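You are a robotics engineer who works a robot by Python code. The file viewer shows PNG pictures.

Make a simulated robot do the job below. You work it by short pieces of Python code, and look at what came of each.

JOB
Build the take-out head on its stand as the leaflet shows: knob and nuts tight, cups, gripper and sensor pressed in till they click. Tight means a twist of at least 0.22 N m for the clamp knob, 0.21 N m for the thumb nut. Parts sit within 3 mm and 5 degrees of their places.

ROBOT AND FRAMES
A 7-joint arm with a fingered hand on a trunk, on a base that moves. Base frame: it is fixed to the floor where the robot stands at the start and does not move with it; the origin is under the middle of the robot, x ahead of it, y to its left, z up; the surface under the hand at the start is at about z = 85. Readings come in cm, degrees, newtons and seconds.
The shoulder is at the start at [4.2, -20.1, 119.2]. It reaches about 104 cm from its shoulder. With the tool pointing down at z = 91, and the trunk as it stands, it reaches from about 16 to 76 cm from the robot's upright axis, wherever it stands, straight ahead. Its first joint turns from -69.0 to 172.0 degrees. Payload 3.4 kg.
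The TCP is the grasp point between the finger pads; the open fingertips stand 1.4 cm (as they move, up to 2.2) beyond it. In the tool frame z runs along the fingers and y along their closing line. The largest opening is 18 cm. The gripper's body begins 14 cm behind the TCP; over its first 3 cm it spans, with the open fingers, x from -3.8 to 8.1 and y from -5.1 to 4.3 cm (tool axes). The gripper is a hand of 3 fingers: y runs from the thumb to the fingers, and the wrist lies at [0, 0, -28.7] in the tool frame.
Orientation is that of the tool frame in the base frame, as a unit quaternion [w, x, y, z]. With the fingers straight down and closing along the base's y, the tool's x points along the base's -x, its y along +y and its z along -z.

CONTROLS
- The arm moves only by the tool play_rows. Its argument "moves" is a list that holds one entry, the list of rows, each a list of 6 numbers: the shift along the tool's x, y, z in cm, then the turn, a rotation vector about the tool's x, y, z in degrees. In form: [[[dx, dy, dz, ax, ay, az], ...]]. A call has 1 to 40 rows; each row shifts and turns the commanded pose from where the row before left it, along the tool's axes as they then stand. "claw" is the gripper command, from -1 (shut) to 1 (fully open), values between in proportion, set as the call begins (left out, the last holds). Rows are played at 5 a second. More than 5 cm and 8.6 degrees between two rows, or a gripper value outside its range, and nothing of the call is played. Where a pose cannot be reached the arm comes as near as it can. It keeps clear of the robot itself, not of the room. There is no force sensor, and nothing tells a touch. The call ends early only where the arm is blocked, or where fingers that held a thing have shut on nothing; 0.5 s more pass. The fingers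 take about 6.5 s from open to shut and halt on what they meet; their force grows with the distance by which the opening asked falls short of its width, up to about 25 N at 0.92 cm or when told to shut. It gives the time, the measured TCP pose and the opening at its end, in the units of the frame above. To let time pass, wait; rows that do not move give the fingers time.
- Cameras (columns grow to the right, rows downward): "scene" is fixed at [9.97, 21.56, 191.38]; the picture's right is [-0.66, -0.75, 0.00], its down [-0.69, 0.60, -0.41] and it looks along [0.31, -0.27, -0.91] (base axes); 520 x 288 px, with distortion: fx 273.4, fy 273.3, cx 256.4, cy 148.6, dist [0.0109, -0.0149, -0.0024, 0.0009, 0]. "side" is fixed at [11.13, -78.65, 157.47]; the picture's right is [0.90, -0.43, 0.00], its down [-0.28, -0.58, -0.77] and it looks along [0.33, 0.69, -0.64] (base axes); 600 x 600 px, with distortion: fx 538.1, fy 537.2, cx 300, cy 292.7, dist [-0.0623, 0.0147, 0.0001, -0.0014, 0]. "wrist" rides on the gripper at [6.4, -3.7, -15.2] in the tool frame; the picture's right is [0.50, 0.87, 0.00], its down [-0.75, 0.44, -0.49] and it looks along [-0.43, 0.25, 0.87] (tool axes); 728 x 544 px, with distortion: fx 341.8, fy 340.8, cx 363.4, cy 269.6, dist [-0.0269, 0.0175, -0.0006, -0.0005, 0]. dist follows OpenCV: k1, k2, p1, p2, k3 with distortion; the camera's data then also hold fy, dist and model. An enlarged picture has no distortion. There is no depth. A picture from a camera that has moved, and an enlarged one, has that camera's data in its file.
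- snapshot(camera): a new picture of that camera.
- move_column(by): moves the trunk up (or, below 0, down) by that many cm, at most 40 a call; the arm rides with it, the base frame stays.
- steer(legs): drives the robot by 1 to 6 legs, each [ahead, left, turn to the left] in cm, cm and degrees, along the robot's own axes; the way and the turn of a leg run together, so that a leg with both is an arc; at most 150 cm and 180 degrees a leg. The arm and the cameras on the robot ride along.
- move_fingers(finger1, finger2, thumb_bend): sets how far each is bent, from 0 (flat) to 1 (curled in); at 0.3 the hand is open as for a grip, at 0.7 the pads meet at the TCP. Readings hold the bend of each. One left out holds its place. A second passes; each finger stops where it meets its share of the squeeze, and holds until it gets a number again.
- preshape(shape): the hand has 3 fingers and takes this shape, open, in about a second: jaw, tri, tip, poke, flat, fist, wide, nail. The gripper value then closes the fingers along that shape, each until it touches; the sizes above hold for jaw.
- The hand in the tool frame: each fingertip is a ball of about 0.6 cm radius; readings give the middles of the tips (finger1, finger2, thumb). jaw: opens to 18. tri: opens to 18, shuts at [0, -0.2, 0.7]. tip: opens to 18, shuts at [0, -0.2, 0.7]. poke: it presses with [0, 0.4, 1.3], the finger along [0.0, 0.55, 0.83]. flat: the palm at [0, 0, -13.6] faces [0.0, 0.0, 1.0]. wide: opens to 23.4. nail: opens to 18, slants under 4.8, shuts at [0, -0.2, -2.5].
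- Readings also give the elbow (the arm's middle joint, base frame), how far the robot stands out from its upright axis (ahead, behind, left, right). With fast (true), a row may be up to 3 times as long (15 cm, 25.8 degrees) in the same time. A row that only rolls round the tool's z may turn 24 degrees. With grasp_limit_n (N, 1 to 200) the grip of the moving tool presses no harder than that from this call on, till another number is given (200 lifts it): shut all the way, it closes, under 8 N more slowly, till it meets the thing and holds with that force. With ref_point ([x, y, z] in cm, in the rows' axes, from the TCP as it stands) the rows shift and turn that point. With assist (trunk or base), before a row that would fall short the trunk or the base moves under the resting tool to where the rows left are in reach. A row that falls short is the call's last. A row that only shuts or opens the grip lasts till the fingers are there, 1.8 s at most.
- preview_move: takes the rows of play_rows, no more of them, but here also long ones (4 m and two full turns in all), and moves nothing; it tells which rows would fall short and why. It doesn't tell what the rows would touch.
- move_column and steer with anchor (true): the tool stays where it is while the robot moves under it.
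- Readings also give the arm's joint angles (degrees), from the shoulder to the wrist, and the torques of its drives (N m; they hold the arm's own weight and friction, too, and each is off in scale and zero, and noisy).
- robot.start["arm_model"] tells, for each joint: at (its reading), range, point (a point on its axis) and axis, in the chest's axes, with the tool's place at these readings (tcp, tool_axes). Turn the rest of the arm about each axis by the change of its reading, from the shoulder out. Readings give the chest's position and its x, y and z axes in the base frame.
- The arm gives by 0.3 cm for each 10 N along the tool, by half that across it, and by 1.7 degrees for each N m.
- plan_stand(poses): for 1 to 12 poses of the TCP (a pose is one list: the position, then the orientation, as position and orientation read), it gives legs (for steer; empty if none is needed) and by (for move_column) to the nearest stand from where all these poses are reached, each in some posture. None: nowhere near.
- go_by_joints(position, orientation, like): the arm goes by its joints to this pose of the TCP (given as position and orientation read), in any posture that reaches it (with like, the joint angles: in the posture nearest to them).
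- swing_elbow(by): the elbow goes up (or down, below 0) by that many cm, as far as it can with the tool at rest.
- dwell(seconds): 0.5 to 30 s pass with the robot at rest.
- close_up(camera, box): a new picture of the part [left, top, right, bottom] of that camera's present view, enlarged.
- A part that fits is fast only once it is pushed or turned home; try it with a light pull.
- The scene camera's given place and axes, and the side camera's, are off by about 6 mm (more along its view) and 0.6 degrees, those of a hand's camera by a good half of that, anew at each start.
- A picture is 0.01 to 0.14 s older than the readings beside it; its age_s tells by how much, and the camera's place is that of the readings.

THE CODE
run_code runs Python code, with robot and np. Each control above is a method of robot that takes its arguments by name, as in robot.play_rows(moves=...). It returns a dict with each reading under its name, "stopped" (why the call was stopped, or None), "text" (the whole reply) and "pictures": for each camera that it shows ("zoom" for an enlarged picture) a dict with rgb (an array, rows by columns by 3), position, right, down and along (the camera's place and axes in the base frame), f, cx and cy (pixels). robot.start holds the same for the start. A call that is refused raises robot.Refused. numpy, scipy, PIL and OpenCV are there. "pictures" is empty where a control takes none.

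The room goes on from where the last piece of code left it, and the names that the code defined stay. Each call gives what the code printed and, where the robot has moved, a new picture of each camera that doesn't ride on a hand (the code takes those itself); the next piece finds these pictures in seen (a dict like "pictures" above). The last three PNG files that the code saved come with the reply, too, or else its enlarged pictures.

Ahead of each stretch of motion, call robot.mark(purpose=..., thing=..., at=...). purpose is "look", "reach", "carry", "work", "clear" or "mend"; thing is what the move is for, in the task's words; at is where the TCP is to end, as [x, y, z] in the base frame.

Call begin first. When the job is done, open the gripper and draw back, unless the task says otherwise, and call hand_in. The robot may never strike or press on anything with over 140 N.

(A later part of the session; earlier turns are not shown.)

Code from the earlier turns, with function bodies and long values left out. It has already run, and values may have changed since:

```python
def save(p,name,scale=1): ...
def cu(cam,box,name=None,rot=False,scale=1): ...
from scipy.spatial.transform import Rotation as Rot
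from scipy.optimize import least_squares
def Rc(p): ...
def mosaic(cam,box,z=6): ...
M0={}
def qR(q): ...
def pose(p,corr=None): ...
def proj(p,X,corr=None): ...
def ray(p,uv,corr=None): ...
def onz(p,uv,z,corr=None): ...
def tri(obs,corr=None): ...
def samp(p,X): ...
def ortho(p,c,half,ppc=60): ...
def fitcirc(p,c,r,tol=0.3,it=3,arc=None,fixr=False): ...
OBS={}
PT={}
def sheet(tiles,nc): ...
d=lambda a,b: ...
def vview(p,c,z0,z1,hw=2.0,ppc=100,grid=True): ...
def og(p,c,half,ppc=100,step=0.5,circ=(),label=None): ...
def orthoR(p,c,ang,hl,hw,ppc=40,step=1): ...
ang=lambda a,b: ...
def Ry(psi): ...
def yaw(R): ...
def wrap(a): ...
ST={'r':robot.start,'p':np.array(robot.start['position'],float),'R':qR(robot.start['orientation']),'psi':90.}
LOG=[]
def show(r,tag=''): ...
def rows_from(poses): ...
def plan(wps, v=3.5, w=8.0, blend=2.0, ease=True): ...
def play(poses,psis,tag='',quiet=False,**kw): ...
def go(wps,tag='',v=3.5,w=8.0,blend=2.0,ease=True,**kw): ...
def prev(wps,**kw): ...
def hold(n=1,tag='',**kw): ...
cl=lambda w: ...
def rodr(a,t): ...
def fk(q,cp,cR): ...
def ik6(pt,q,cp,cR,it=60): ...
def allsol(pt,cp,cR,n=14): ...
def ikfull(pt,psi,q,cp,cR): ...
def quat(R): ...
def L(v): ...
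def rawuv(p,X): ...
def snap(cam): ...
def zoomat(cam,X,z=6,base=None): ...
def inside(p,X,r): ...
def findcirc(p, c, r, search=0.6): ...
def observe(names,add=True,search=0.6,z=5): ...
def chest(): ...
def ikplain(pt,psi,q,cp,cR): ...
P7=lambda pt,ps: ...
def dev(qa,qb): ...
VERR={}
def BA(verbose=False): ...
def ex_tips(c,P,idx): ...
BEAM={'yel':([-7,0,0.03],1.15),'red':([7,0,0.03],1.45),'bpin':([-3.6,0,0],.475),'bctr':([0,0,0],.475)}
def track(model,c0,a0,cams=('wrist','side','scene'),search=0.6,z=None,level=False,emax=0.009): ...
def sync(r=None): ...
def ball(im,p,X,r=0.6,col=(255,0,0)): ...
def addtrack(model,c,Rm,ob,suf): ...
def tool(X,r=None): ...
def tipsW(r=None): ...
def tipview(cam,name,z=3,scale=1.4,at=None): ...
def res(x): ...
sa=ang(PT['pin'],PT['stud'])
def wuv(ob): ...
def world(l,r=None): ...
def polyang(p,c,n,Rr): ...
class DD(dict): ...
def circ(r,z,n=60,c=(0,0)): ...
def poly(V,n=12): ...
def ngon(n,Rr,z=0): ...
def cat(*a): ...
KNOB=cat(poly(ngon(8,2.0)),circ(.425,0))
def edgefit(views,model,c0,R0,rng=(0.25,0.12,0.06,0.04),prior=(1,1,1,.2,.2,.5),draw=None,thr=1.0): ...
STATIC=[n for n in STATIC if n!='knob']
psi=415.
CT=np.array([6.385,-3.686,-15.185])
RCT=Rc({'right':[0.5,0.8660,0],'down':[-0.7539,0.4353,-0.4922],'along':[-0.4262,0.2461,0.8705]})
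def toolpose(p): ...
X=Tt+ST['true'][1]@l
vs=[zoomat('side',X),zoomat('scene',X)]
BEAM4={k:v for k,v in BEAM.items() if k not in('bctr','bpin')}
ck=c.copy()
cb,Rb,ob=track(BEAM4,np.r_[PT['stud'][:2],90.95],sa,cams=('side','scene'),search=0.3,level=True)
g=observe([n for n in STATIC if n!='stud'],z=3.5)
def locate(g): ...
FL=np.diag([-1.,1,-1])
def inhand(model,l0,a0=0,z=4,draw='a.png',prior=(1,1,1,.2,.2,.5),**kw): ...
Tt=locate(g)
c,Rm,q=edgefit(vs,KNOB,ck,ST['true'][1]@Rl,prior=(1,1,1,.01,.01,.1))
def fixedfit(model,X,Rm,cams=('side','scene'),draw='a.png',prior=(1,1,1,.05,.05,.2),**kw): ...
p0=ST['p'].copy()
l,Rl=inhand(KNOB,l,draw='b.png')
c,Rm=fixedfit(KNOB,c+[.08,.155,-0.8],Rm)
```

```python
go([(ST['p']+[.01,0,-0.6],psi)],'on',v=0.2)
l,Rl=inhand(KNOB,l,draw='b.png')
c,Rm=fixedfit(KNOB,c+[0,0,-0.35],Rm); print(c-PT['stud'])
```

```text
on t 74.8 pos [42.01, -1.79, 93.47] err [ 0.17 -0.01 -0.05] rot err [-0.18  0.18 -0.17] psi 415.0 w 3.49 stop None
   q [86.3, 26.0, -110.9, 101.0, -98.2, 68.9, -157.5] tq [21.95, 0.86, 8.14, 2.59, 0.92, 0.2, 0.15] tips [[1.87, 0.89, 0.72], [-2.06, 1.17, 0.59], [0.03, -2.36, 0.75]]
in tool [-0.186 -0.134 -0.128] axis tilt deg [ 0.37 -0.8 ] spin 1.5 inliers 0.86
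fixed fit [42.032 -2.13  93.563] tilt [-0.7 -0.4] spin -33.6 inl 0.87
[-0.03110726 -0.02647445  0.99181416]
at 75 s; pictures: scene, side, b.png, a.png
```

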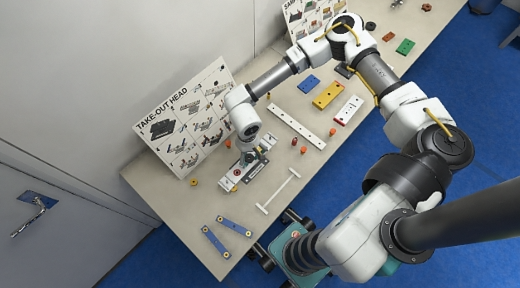

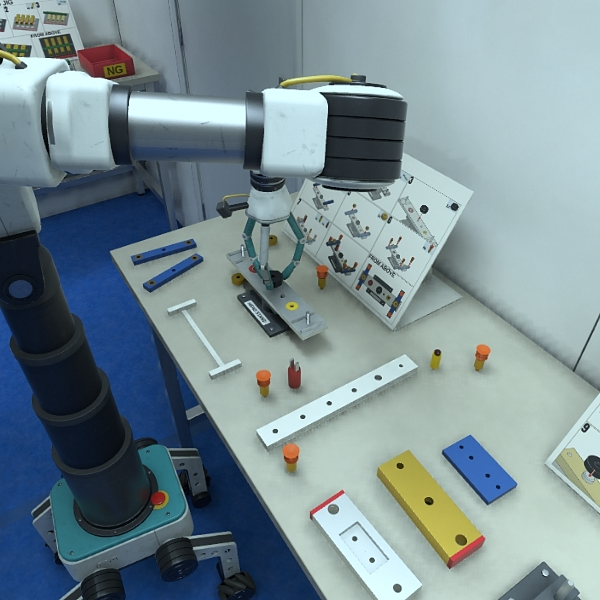

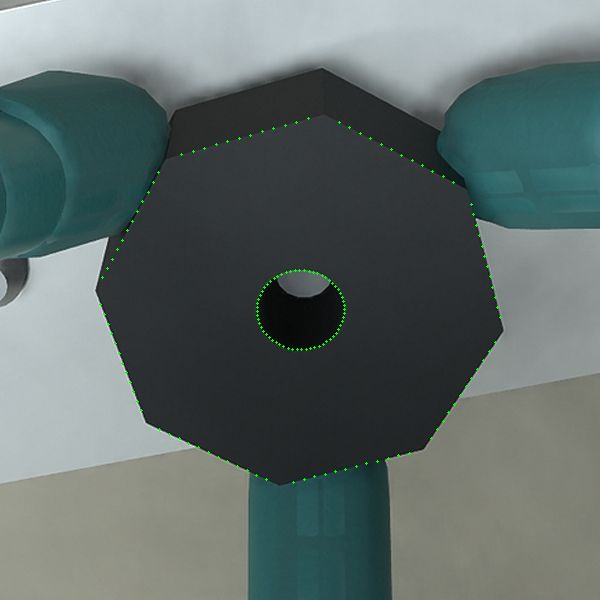

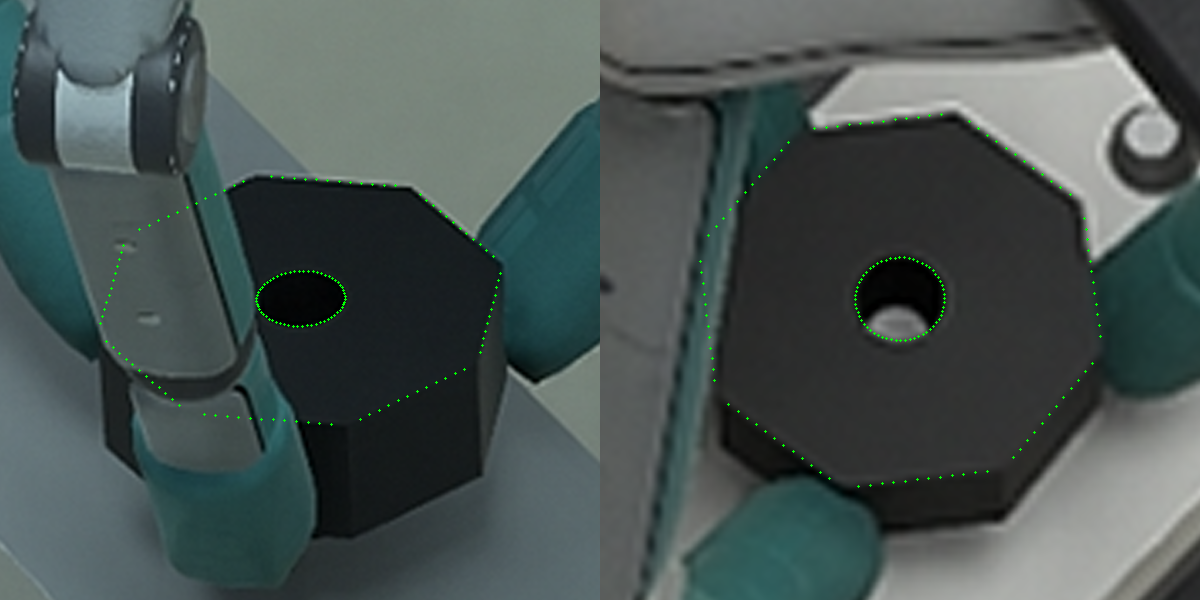

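```python
go([(ST['p']+[0,0,-0.45],psi)],'on',v=0.2)
l,Rl=inhand(KNOB,l,draw='b.png')
c,Rm=fixedfit(KNOB,c+[0,0,-0.25],Rm); print(c-PT['stud'])
```

```text
on t 75.9 pos [41.99, -1.91, 93.35] err [ 0.15 -0.13  0.28] rot err [-0.15  0.29 -0.17] psi 415.0 w 3.49 stop None
   q [86.1, 25.9, -111.0, 100.8, -98.3, 68.8, -157.6] tq [19.91, 0.04, 6.68, 1.76, 0.55, 0.03, 0.03] tips [[1.87, 0.89, 0.72], [-2.05, 1.19, 0.63], [0.01, -2.37, 0.67]]
in tool [-0.211 -0.116 -0.158] axis tilt deg [ 0.15 -0.28] spin 1.1 inliers 0.86
fixed fit [42.066 -2.088 93.434] tilt [-0.1 -0.1] spin -34.1 inl 0.86
[0.00348956 0.01498957 0.86318526]
at 76 s; pictures: scene, side, b.png, a.png
```

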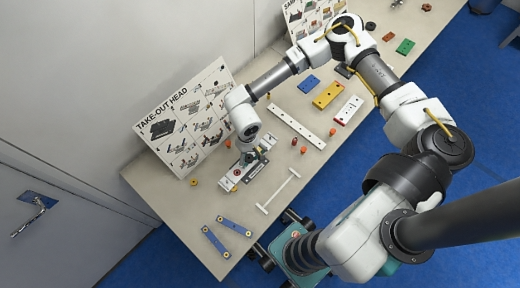

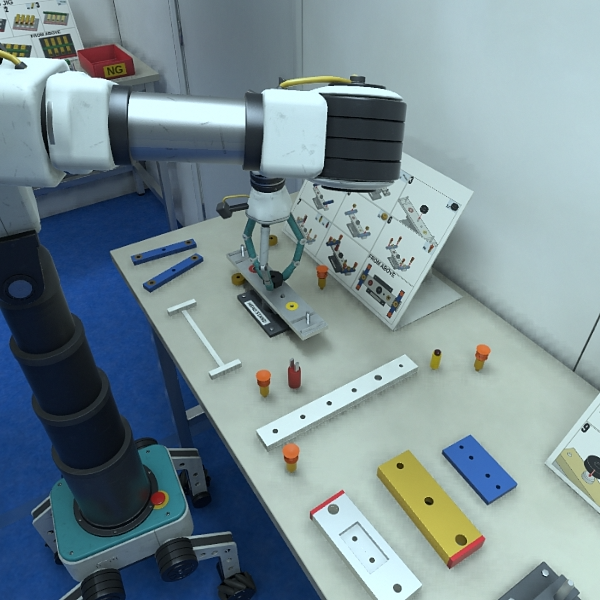

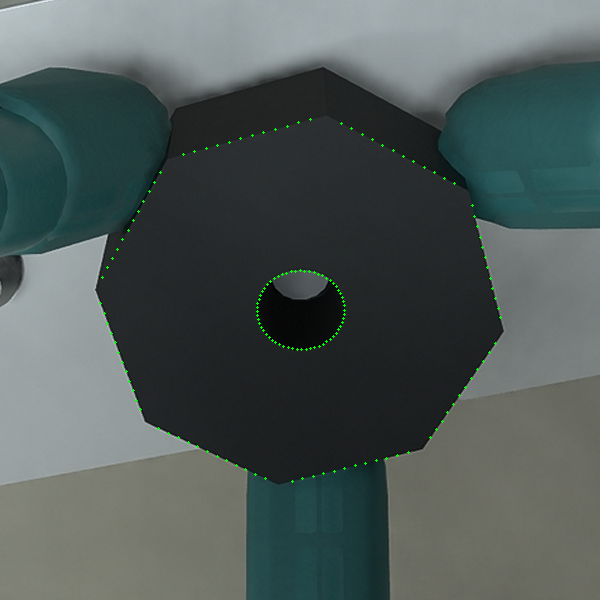

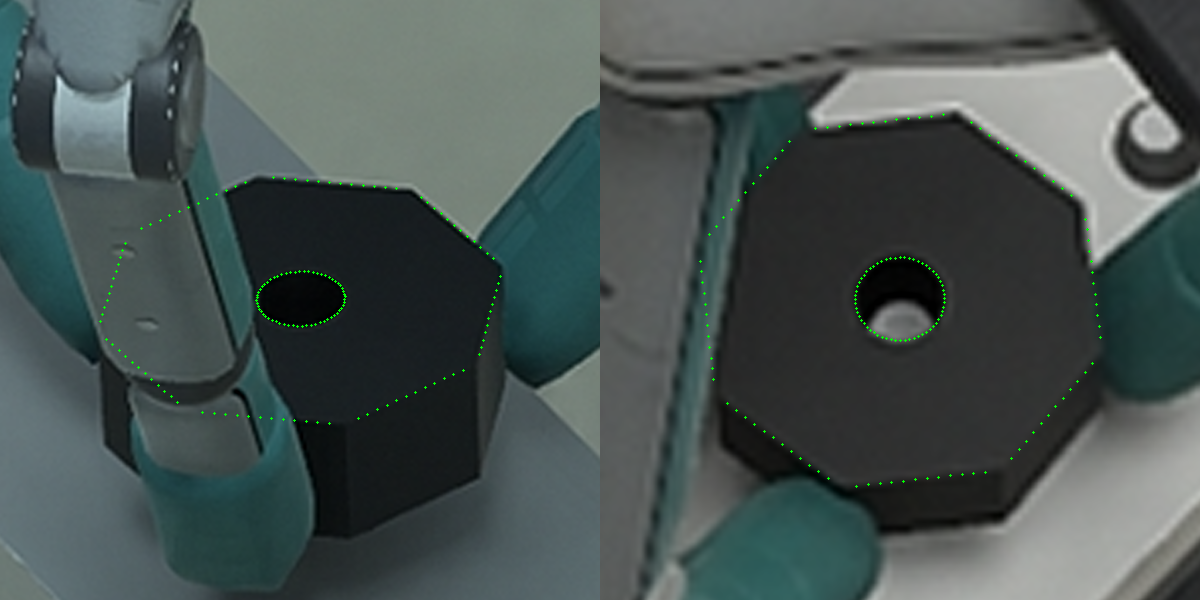

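```python
def roll(deg,ref=(0,0,0),w=18,tag='roll',**kw):
    n=max(1,int(np.ceil(abs(deg)/w)))
    while True:
        sp=np.minimum(1,np.minimum(np.arange(n)+1,n-np.arange(n))/2)
        if sp.sum()*w>=abs(deg): break
        n+=1
    ref=np.array(ref,float)
    if ref.any(): kw['ref_point']=L(ref)
    r=robot.play_rows(moves=[[[0,0,0,0,0,float(deg*s/sp.sum())] for s in sp]],**kw)
    R2=ST['R']@Rot.from_euler('z',deg,degrees=True).as_matrix()
    ST.update(r=r,p=ST['p']+ST['R']@ref-R2@ref,R=R2,psi=ST['psi']-deg); LOG.append((tag,dict(ST))); show(r,tag)
    if r['stopped']: print(r['text']); raise RuntimeError('stopped')
    return r
Rz=lambda a:Rot.from_euler('z',a,degrees=True).as_matrix()
robot.mark(purpose='work',thing='clamp knob',at=L(ST['p']))
ref=[-0.22,-0.06,0]
roll(150,ref)
l,Rl=inhand(KNOB,l,draw='b.png')
c,Rm=fixedfit(KNOB,c+[0,0,-0.08],Rz(-150)@Rm); print(c-PT['stud'])
```

```text
roll t 78.5 pos [42.25, -2.11, 93.28] err [ 0.05 -0.07  0.21] rot err [-0.23  0.01  0.07] psi 265.0 w 3.58 stop None
   q [78.9, 28.1, -102.0, 100.6, -103.5, 75.6, -9.9] tq [19.76, -0.78, 7.84, 2.96, 0.81, -0.57, 0.1] tips [[1.8, 0.95, 0.71], [-2.05, 1.19, 0.63], [0.01, -2.37, 0.67]]
in tool [-0.228 -0.073 -0.174] axis tilt deg [0.16 0.21] spin 1.1 inliers 0.85
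fixed fit [42.069 -2.088 93.381] tilt [-0.  0.] spin 176.3 inl 0.92
[0.00607363 0.01577498 0.80965675]
at 78 s; pictures: scene, side, b.png, a.png
```

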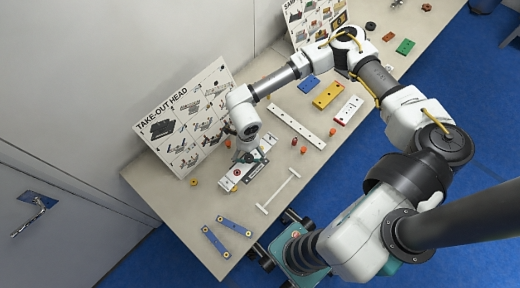

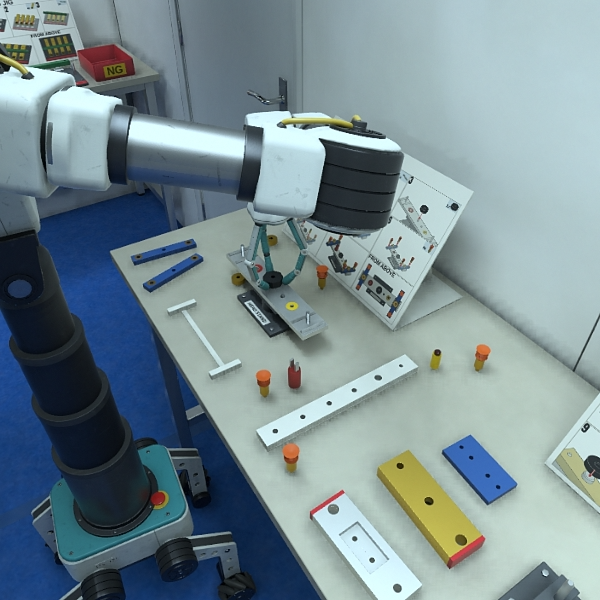

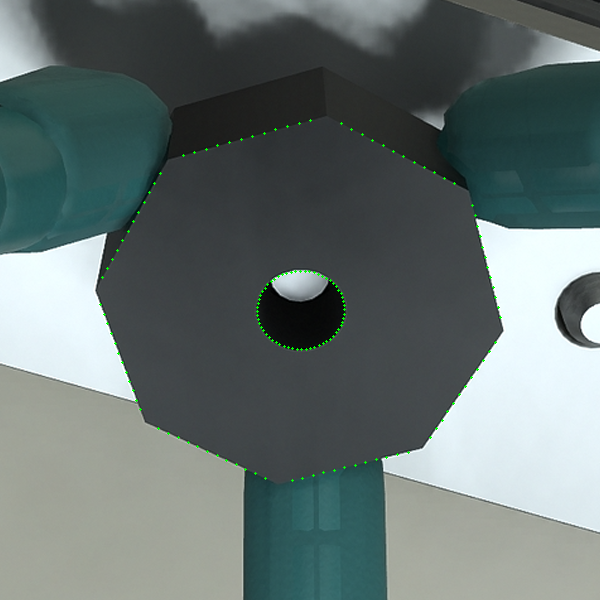

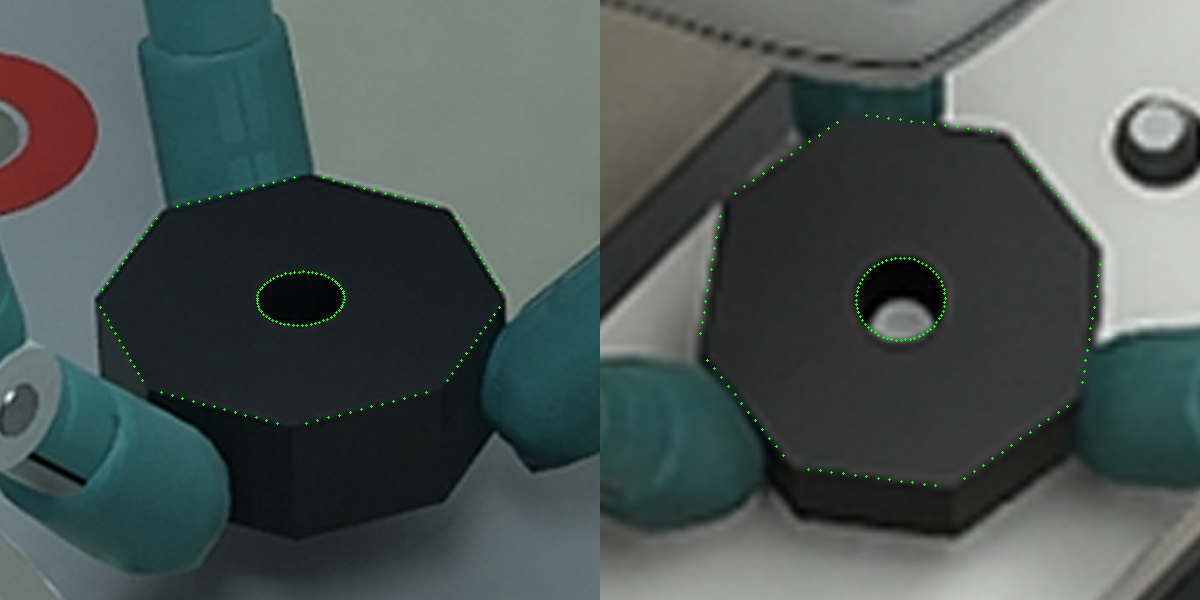

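```python
roll(165,ref,w=22)
hold(1,'open',claw=cl(5.3))
roll(-315,ref,w=23.5,tag='back')
hold(2,'close',claw=-1,grasp_limit_n=10)
l,Rl=inhand(KNOB,l,draw='b.png')
roll(315,ref,w=23.5)
l,Rl=inhand(KNOB,l,draw='b.png')
c,Rm=fixedfit(KNOB,c+[0,0,-0.16],Rz(-480)@Rm); print(c-PT['stud'])
```

```text
roll t 80.8 pos [41.87, -1.89, 93.2] err [0.11 0.05 0.13] rot err [-0.1  -0.12 -0.02] psi 100.0 w 3.57 stop None
   q [67.4, 29.6, -87.4, 101.8, -111.3, 85.7, 152.6] tq [19.96, 0.59, 7.67, 3.4, 0.54, 0.09, 0.15] tips [[1.9, 0.92, 0.71], [-2.1, 1.15, 0.57], [0.01, -2.37, 0.67]]
open t 82.0 pos [42.01, -1.92, 92.98] err [ 0.25  0.02 -0.09] rot err [-0.1  -0.12  0.1 ] psi 100.0 w 5.37 stop None
   q [67.3, 29.7, -87.4, 101.8, -111.4, 85.7, 152.5] tq [21.52, 0.57, 8.63, 3.84, 0.93, -0.06, 0.07] tips [[2.8, 1.55, 0.67], [-2.81, 1.61, 0.67], [-0.1, -3.28, 0.75]]
back t 85.6 pos [41.98, -1.75, 93.07] err [0.14 0.03 0.  ] rot err [-0.03 -0.11 -0.02] psi 415.0 w 5.38 stop None
   q [85.8, 25.8, -111.3, 100.8, -99.0, 68.2, -157.4] tq [22.66, -0.17, 8.49, 2.19, 0.94, -0.05, 0.08] tips [[2.8, 1.55, 0.67], [-2.81, 1.61, 0.67], [-0.1, -3.28, 0.75]]
close t 87.3 pos [41.88, -1.72, 92.98] err [ 0.04  0.06 -0.09] rot err [-0.03 -0.11 -0.17] psi 415.0 w 3.55 stop None
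   q [85.8, 25.7, -111.3, 100.9, -99.0, 68.3, -157.2] tq [22.53, 0.49, 8.64, 2.25, 0.87, -0.07, 0.12] tips [[1.67, 1.01, 0.68], [-2.1, 1.25, 0.69], [0.01, -2.35, 0.68]]
in tool [-0.302 -0.116 -0.352] axis tilt deg [-0.06  0.05] spin 1.0 inliers 0.85
roll t 90.9 pos [41.78, -1.92, 92.92] err [ 0.02  0.02 -0.15] rot err [-0.12  0.1  -0.13] psi 100.0 w 3.57 stop None
   q [66.9, 29.5, -87.2, 101.6, -111.7, 85.9, 152.6] tq [23.22, 1.73, 10.36, 3.36, 0.6, -0.01, 0.19] tips [[1.85, 1.01, 0.73], [-1.99, 1.19, 0.71], [0.01, -2.35, 0.68]]
in tool [-0.236 -0.136 -0.308] axis tilt deg [ 0.1  -0.08] spin 2.4 inliers 0.78
fixed fit [42.069 -2.091 93.221] tilt [-0.1 -0.1] spin 57.4 inl 0.84
[0.00589381 0.01201924 0.64973637]
at 91 s; pictures: scene, side, b.png, a.png
```

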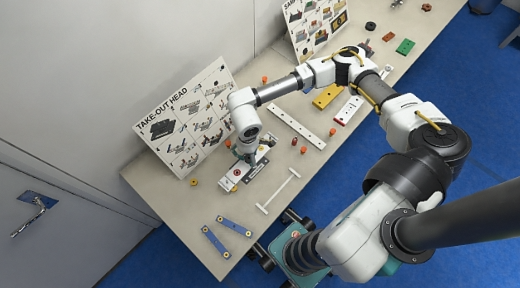

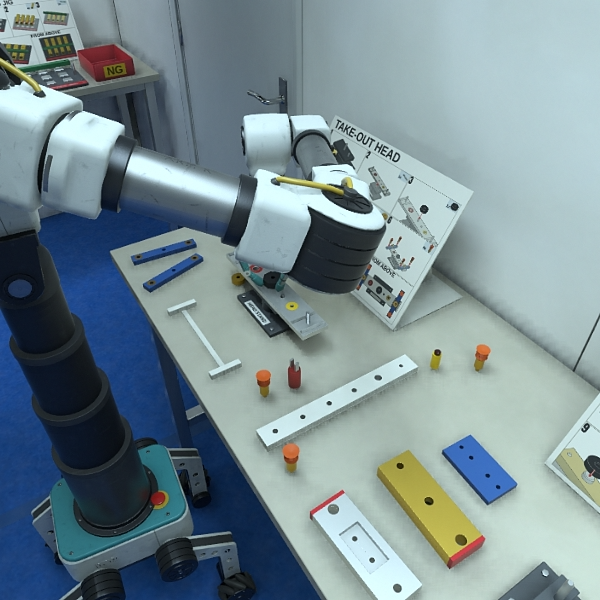

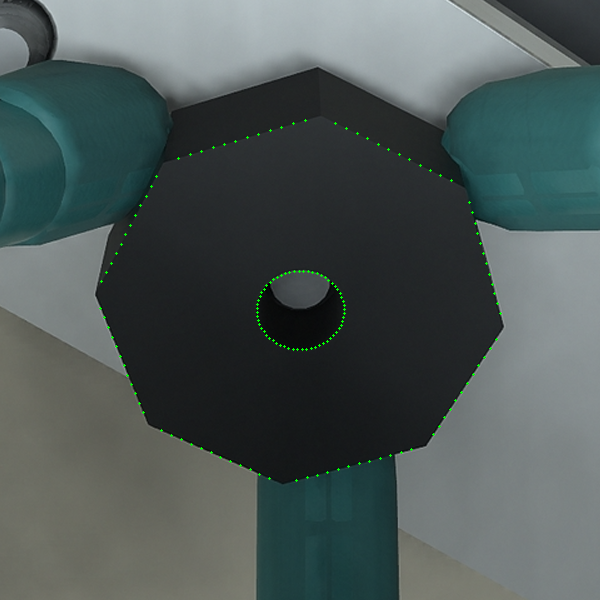

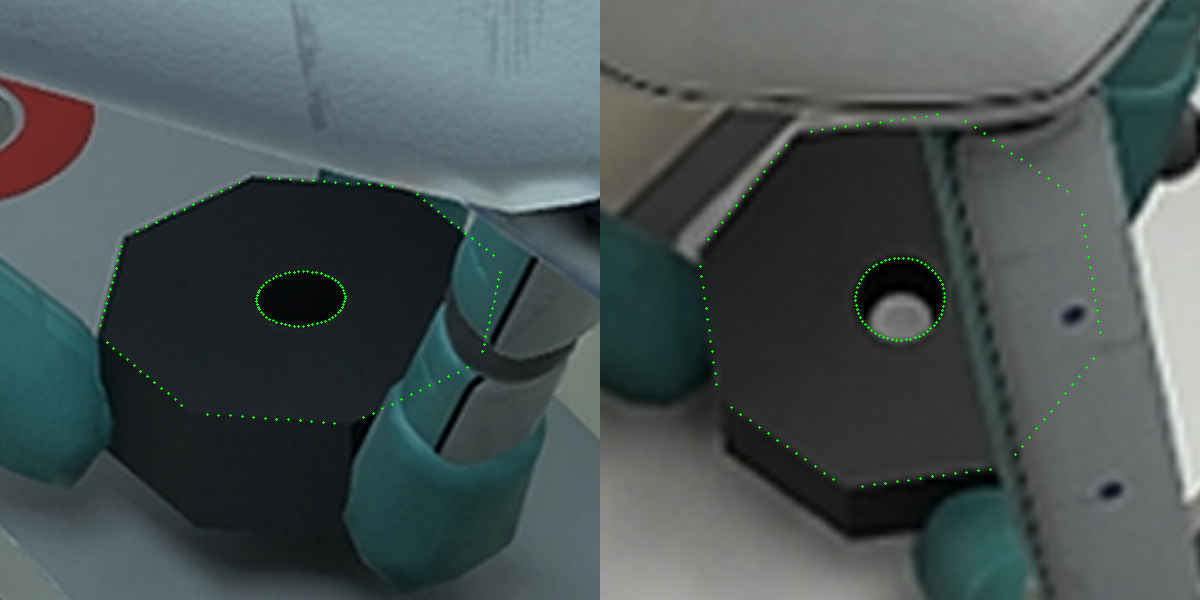

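```python
hold(1,'open',claw=cl(5.3),quiet=True)
roll(-315,ref,w=23.5,tag='back')
hold(2,'close',claw=-1,grasp_limit_n=10,quiet=True)
roll(315,ref,w=23.5)
l,Rl=inhand(KNOB,l,a0=3,draw='b.png')
c,Rm=fixedfit(KNOB,c+[0,0,-0.11],qR(ST['r']['orientation'])@Rl); print(c-PT['stud'])
```

```text
back t 95.8 pos [41.85, -1.81, 93.08] err [ 0.01 -0.03  0.01] rot err [ 0.22 -0.07 -0.02] psi 415.0 w 5.19 stop None
   q [86.3, 25.8, -111.8, 101.0, -98.5, 67.7, -157.5] tq [22.72, -0.44, 8.43, 1.85, 0.95, -0.04, 0.07] tips [[2.77, 1.71, 0.68], [-2.79, 1.74, 0.69], [-0.02, -3.24, 0.77]]
roll t 101.5 pos [41.79, -1.84, 92.94] err [ 0.03  0.1  -0.13] rot err [-0.12  0.1   0.33] psi 100.0 w 3.32 stop None
   q [66.9, 29.4, -87.4, 101.6, -111.7, 85.7, 152.2] tq [23.1, -0.69, 10.12, 4.55, 1.18, -0.37, 0.13] tips [[1.79, 0.98, 0.69], [-2.19, 1.25, 0.73], [0.05, -2.42, 0.71]]
in tool [-0.245 -0.113 -0.234] axis tilt deg [ 0.1  -0.01] spin 2.2 inliers 0.82
fixed fit [42.07  -2.088 93.109] tilt [-0.1  0. ] spin 12.6 inl 0.85
[0.00735955 0.0151229  0.53762782]
at 102 s; pictures: scene, side, b.png, a.png
```

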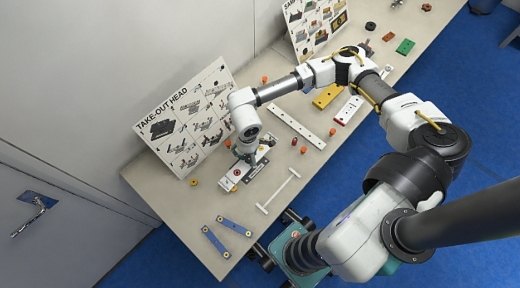

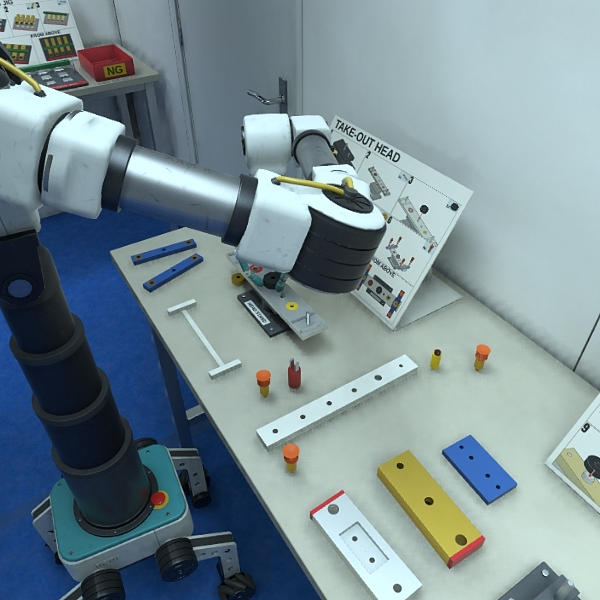

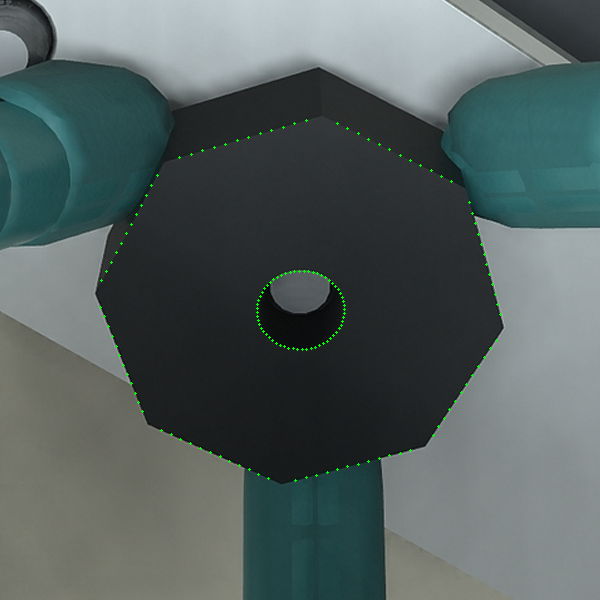

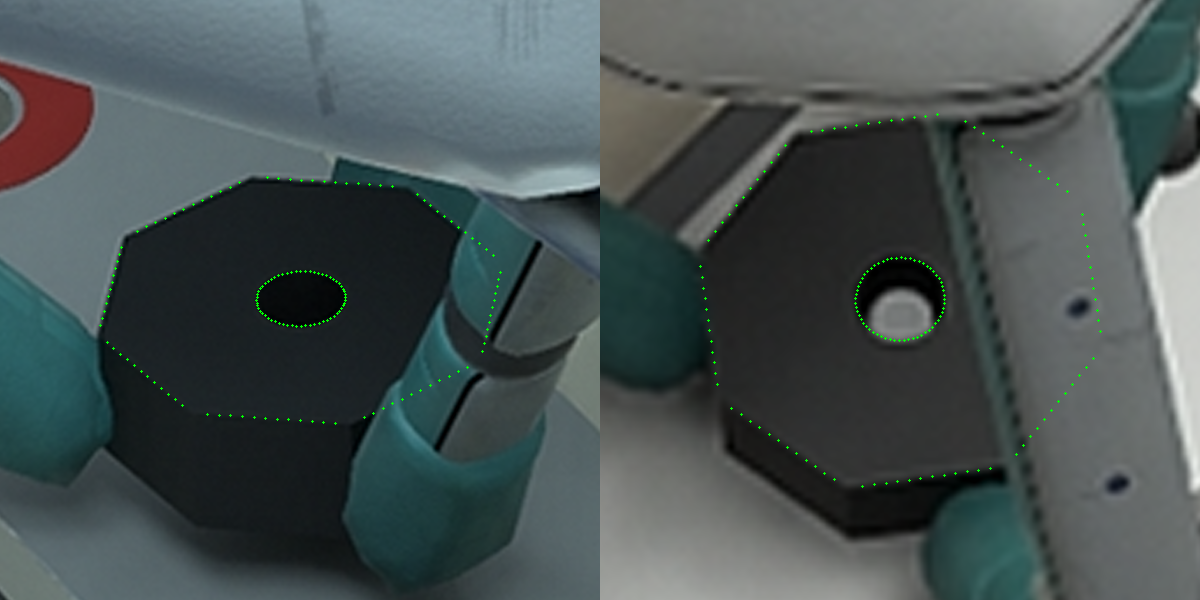

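```python
hold(1,'open',claw=cl(5.3),quiet=True)
roll(-270,ref,w=23.5,tag='back')
hold(2,'close',claw=-1,grasp_limit_n=16)
l,Rl=inhand(KNOB,l,a0=2,draw='b.png')
roll(140,ref,w=20)
l,Rl=inhand(KNOB,l,a0=4,draw='b.png')
c,Rm=fixedfit(KNOB,c+[0,0,-0.05],qR(ST['r']['orientation'])@Rl); print(c-PT['stud'])
```

```text
back t 106.3 pos [42.0, -1.73, 93.06] err [-0.    0.   -0.01] rot err [-0.16 -0.01 -0.02] psi 370.0 w 5.12 stop None
   q [84.5, 26.1, -109.5, 100.5, -99.7, 69.7, -112.8] tq [22.56, 0.39, 8.56, 2.75, 0.91, -0.14, 0.08] tips [[2.8, 1.6, 0.68], [-2.87, 1.64, 0.82], [-0.05, -3.3, 0.77]]
close t 107.9 pos [42.11, -1.78, 92.87] err [ 0.11 -0.05 -0.2 ] rot err [-0.09  0.07 -0.18] psi 370.0 w 3.25 stop None
   q [84.4, 26.1, -109.6, 100.6, -99.7, 69.7, -112.7] tq [23.37, -0.36, 9.83, 1.86, 0.8, -0.37, 0.14] tips [[1.81, 1.12, 0.73], [-2.12, 1.29, 0.63], [-0.07, -2.18, 0.66]]
in tool [-0.273  0.048 -0.237] axis tilt deg [-0.15 -0.05] spin 2.7 inliers 0.81
roll t 110.1 pos [42.27, -2.24, 92.92] err [ 0.16 -0.09 -0.15] rot err [-0.11  0.04 -0.35] psi 230.0 w 3.3 stop None
   q [77.8, 28.8, -100.9, 101.0, -104.4, 76.0, 25.3] tq [23.97, 0.62, 9.4, 3.69, 1.4, 0.55, 0.17] tips [[1.71, 1.0, 0.79], [-2.19, 1.2, 0.64], [-0.07, -2.18, 0.66]]
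in tool [-0.284 -0.036 -0.196] axis tilt deg [0.17 0.23] spin 2.3 inliers 0.80
fixed fit [42.067 -2.089 93.062] tilt [-0.  -0.1] spin 142.2 inl 0.88
[0.00379646 0.01390411 0.49074444]
at 110 s; pictures: scene, side, b.png, a.png
```

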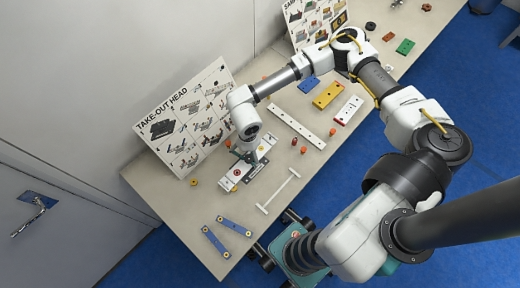

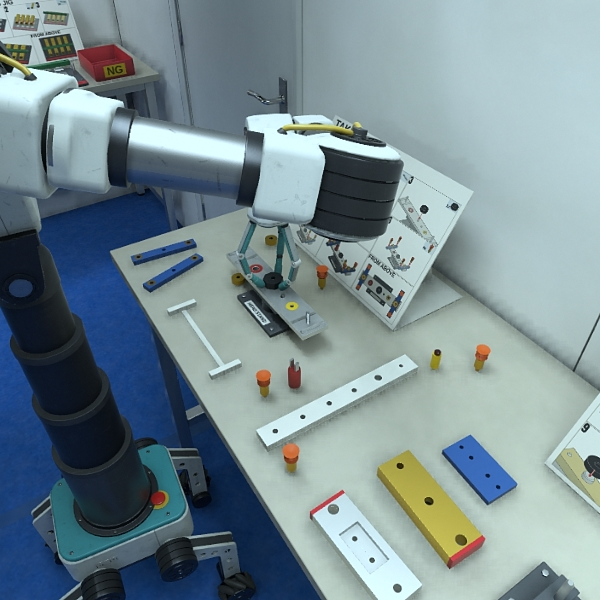

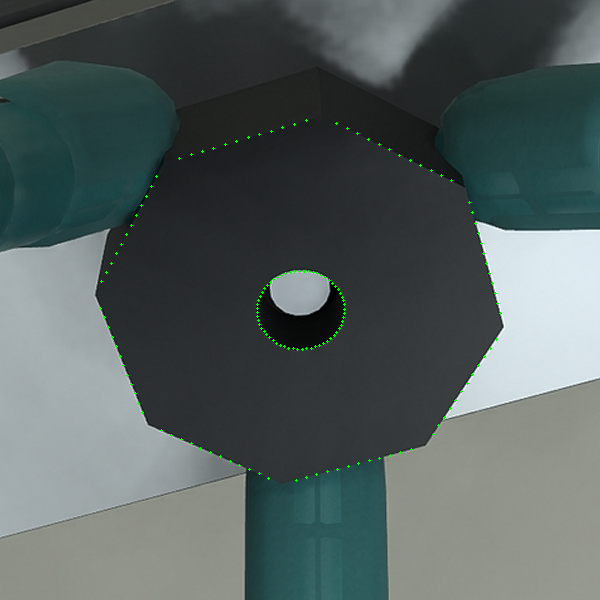

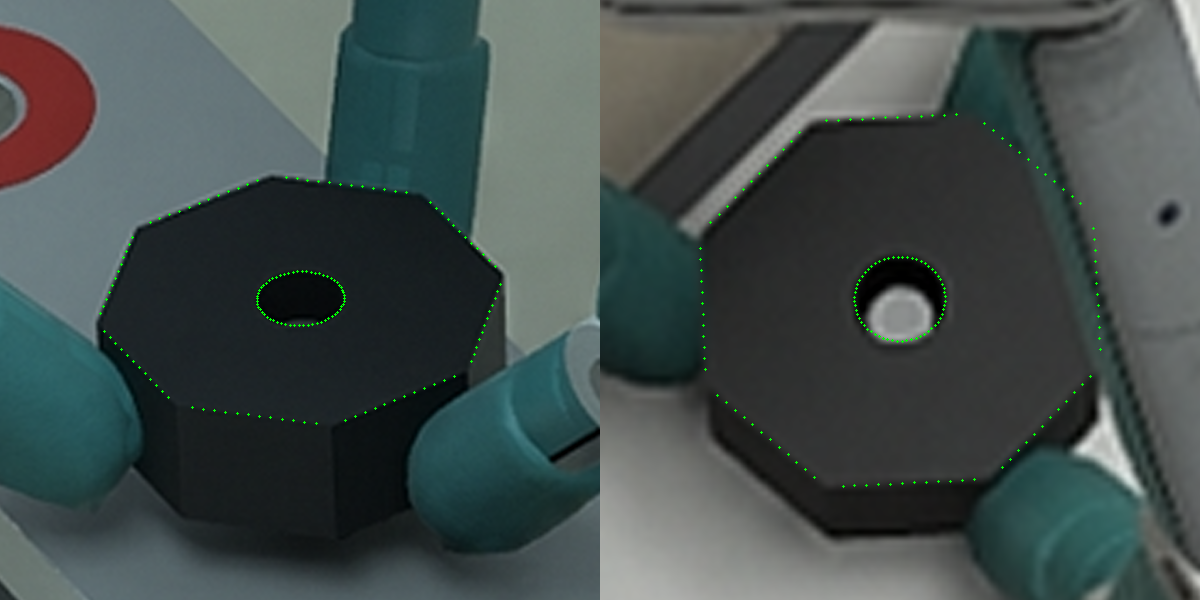

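```python
def spinfit(n,Rr,model,c,cams=('side','scene'),draw='a.png'):
    vs=[zoomat(k,c) for k in cams]; best=None
    for a in np.arange(0,360/n,360/n/4):
        o=edgefit(vs,model,c,Rz(a),rng=(0.12,0.08,0.05),prior=(.1,.1,.2,.01,.01,1))
        if best is None or o[2]>best[2]: best=o
    c,Rm,q=edgefit(vs,model,best[0],best[1],rng=(0.05,),prior=(.1,.1,.2,.01,.01,1),draw=draw)
    a=ang([0,0],Rm[:2,0])%(360/n); print('at',c.round(3),'spin %.1f'%a,'lag %.1f'%((a-ST['psi']+90)%(360/n)),'inl %.2f'%q); return c,a
roll(30,ref,w=10)
c,a=spinfit(8,2,KNOB,c); p=tipview('wrist','b.png',4,1)
```

```text
roll t 112.0 pos [42.03, -2.33, 92.93] err [ 0.03 -0.14 -0.14] rot err [-0.13 -0.19  0.36] psi 200.0 w 3.31 stop None
   q [75.6, 29.1, -98.2, 101.2, -106.0, 78.1, 54.5] tq [23.91, -0.31, 10.37, 3.97, 1.28, 0.07, 0.25] tips [[1.86, 0.89, 0.73], [-2.19, 1.2, 0.64], [0.01, -2.28, 0.67]]
at [42.067 -2.084 93.052] spin 23.4 lag 3.4 inl 0.69
at 112 s; pictures: scene, side, a.png, b.png
```

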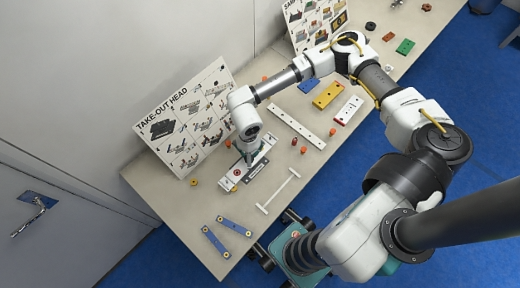

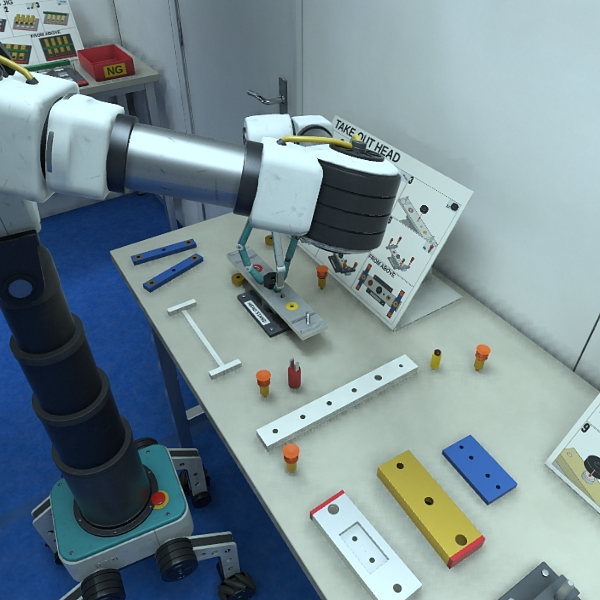

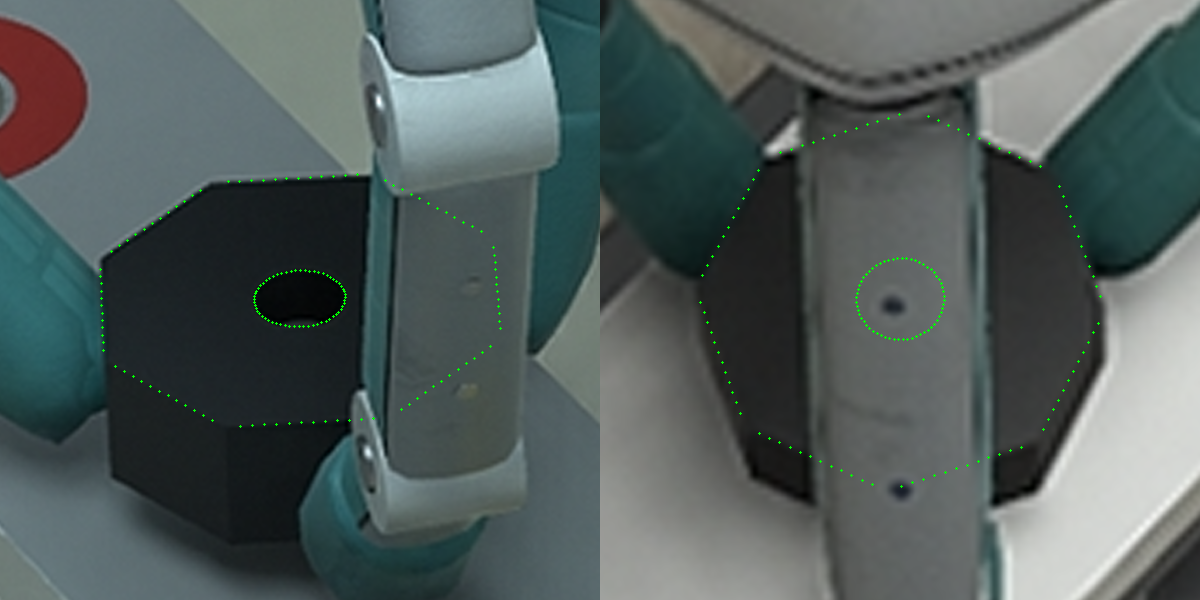

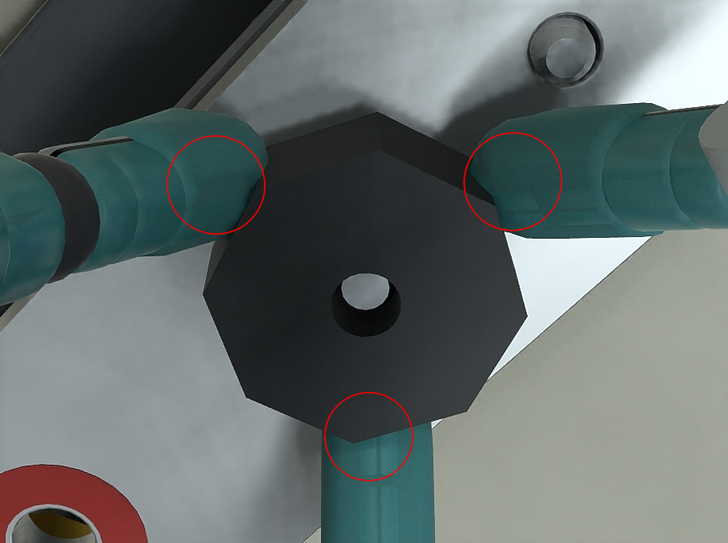

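```python
roll(20,ref,w=8)
c,a=spinfit(8,2,KNOB,c); p=tipview('wrist','b.png',4,1)
```

```text
roll t 113.8 pos [41.91, -2.15, 92.96] err [-0.01  0.03 -0.11] rot err [0.   0.16 0.49] psi 180.0 w 3.35 stop None
   q [74.0, 29.5, -96.1, 101.4, -106.9, 79.5, 73.8] tq [25.15, 0.62, 11.1, 4.33, 1.53, 0.1, 0.28] tips [[1.86, 0.89, 0.73], [-2.19, 1.2, 0.64], [0.01, -2.28, 0.67]]
at [42.067 -2.089 93.049] spin 5.7 lag 5.7 inl 0.82
at 114 s; pictures: scene, side, a.png, b.png
```

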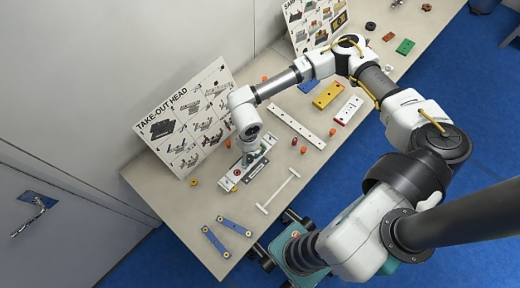

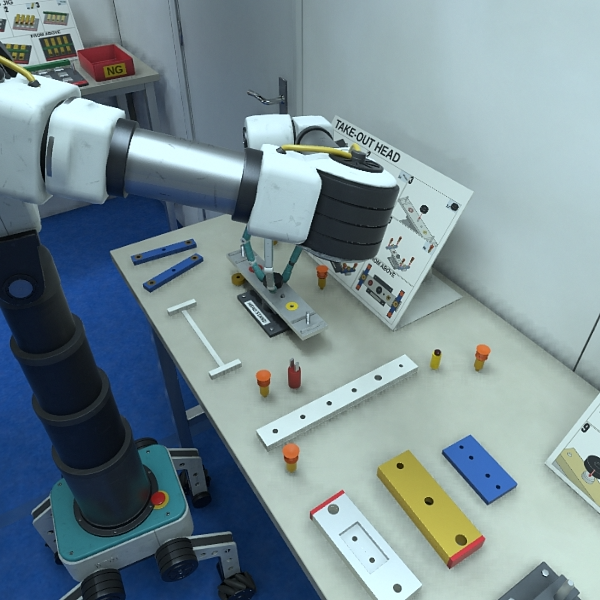

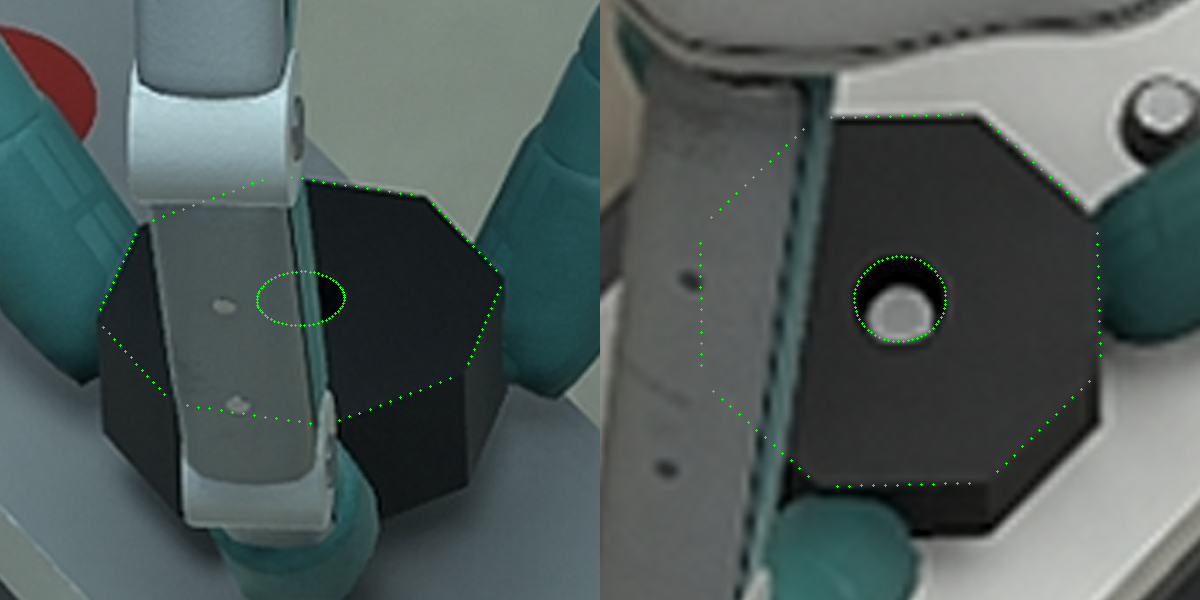

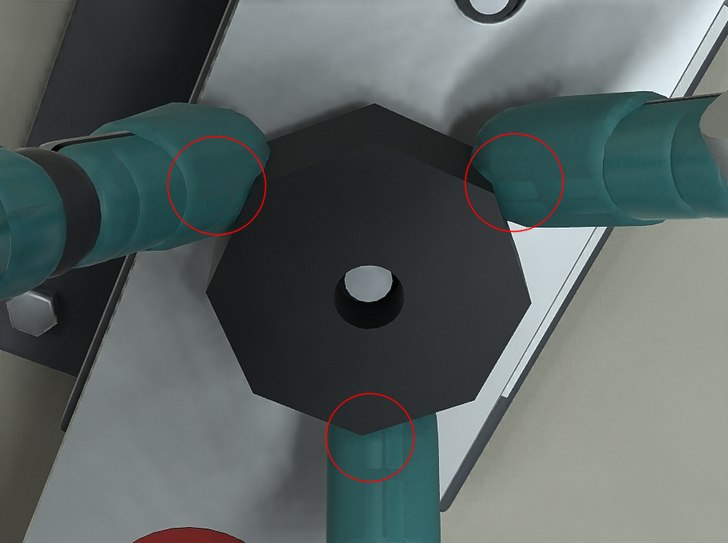

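```python
roll(25,ref,w=8)
c,a=spinfit(8,2,KNOB,c); p=tipview('wrist','b.png',4,1)
```

```text
roll t 115.4 pos [41.95, -2.06, 92.9] err [ 0.11  0.07 -0.17] rot err [0.   0.   0.76] psi 155.0 w 3.35 stop None
   q [71.8, 29.8, -93.4, 101.9, -108.5, 81.3, 98.2] tq [24.33, 2.29, 11.02, 3.94, 1.62, 0.83, 0.52] tips [[1.93, 0.82, 0.63], [-1.98, 1.29, 0.68], [0.01, -2.28, 0.67]]
at [42.068 -2.084 93.04 ] spin 30.1 lag 10.1 inl 0.88
at 115 s; pictures: scene, side, a.png, b.png
```

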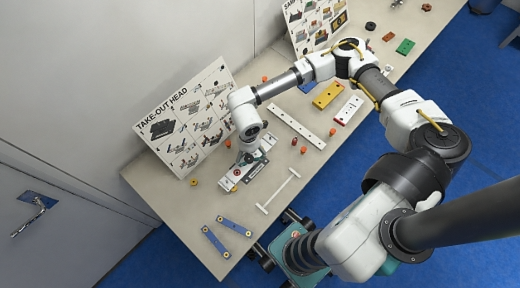

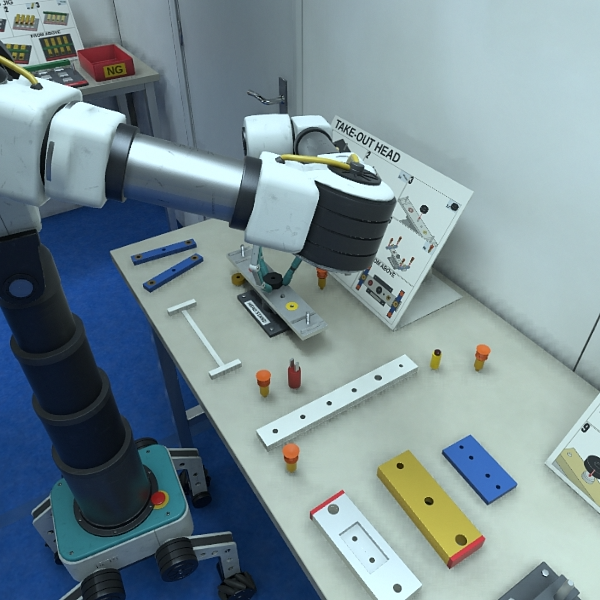

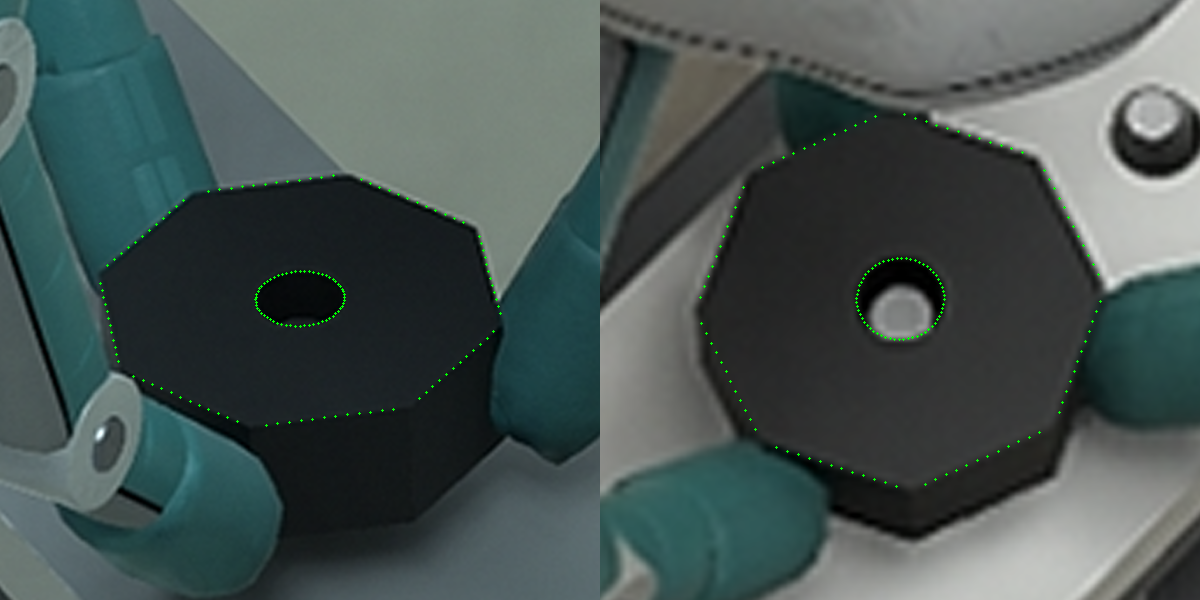

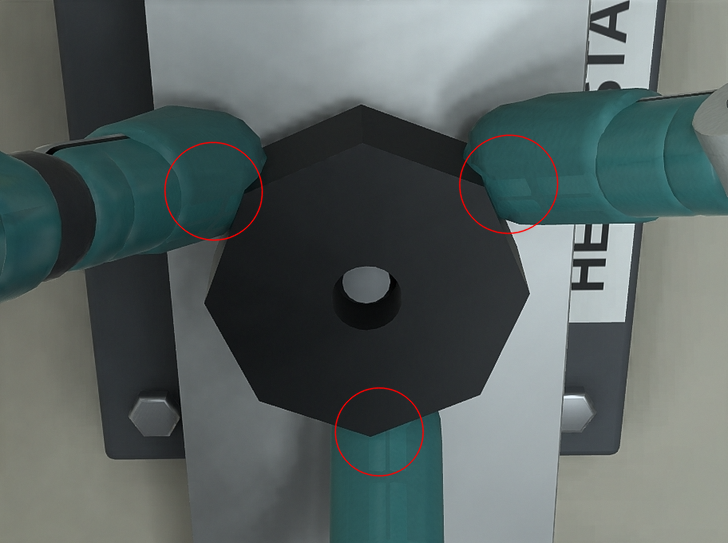

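```python
base=[s['r']['joint torques'][6] for t,s in LOG[:-3]]; print(np.mean(base),np.std(base))
print('after free clockwise rolls',[s['r']['joint torques'][6] for t,s in LOG[:-3] if t=='roll'])
for i in range(2):
    r=robot.dwell(seconds=0.5); ST['r']=r; show(r)
```

```text
0.12749999999999997 0.04227211632012074
after free clockwise rolls [0.1, 0.15, 0.19, 0.13, 0.17]
 t 115.9 pos [41.94, -2.07, 92.9] err [ 0.1   0.06 -0.17] rot err [0.   0.   0.76] psi 155.0 w 3.34 stop None
   q [71.8, 29.8, -93.4, 101.9, -108.5, 81.3, 98.2] tq [25.03, 2.31, 10.61, 4.14, 1.61, 0.92, 0.5] tips [[1.93, 0.82, 0.63], [-1.98, 1.29, 0.68], [0.01, -2.28, 0.67]]
 t 116.4 pos [41.94, -2.08, 92.9] err [ 0.1   0.05 -0.17] rot err [0.   0.   0.76] psi 155.0 w 3.35 stop None
   q [71.8, 29.8, -93.4, 101.9, -108.5, 81.3, 98.1] tq [25.05, 2.18, 10.89, 4.11, 1.59, 0.86, 0.59] tips [[1.93, 0.82, 0.63], [-1.98, 1.29, 0.68], [0.01, -2.28, 0.67]]
at 116 s; pictures: scene, side
```

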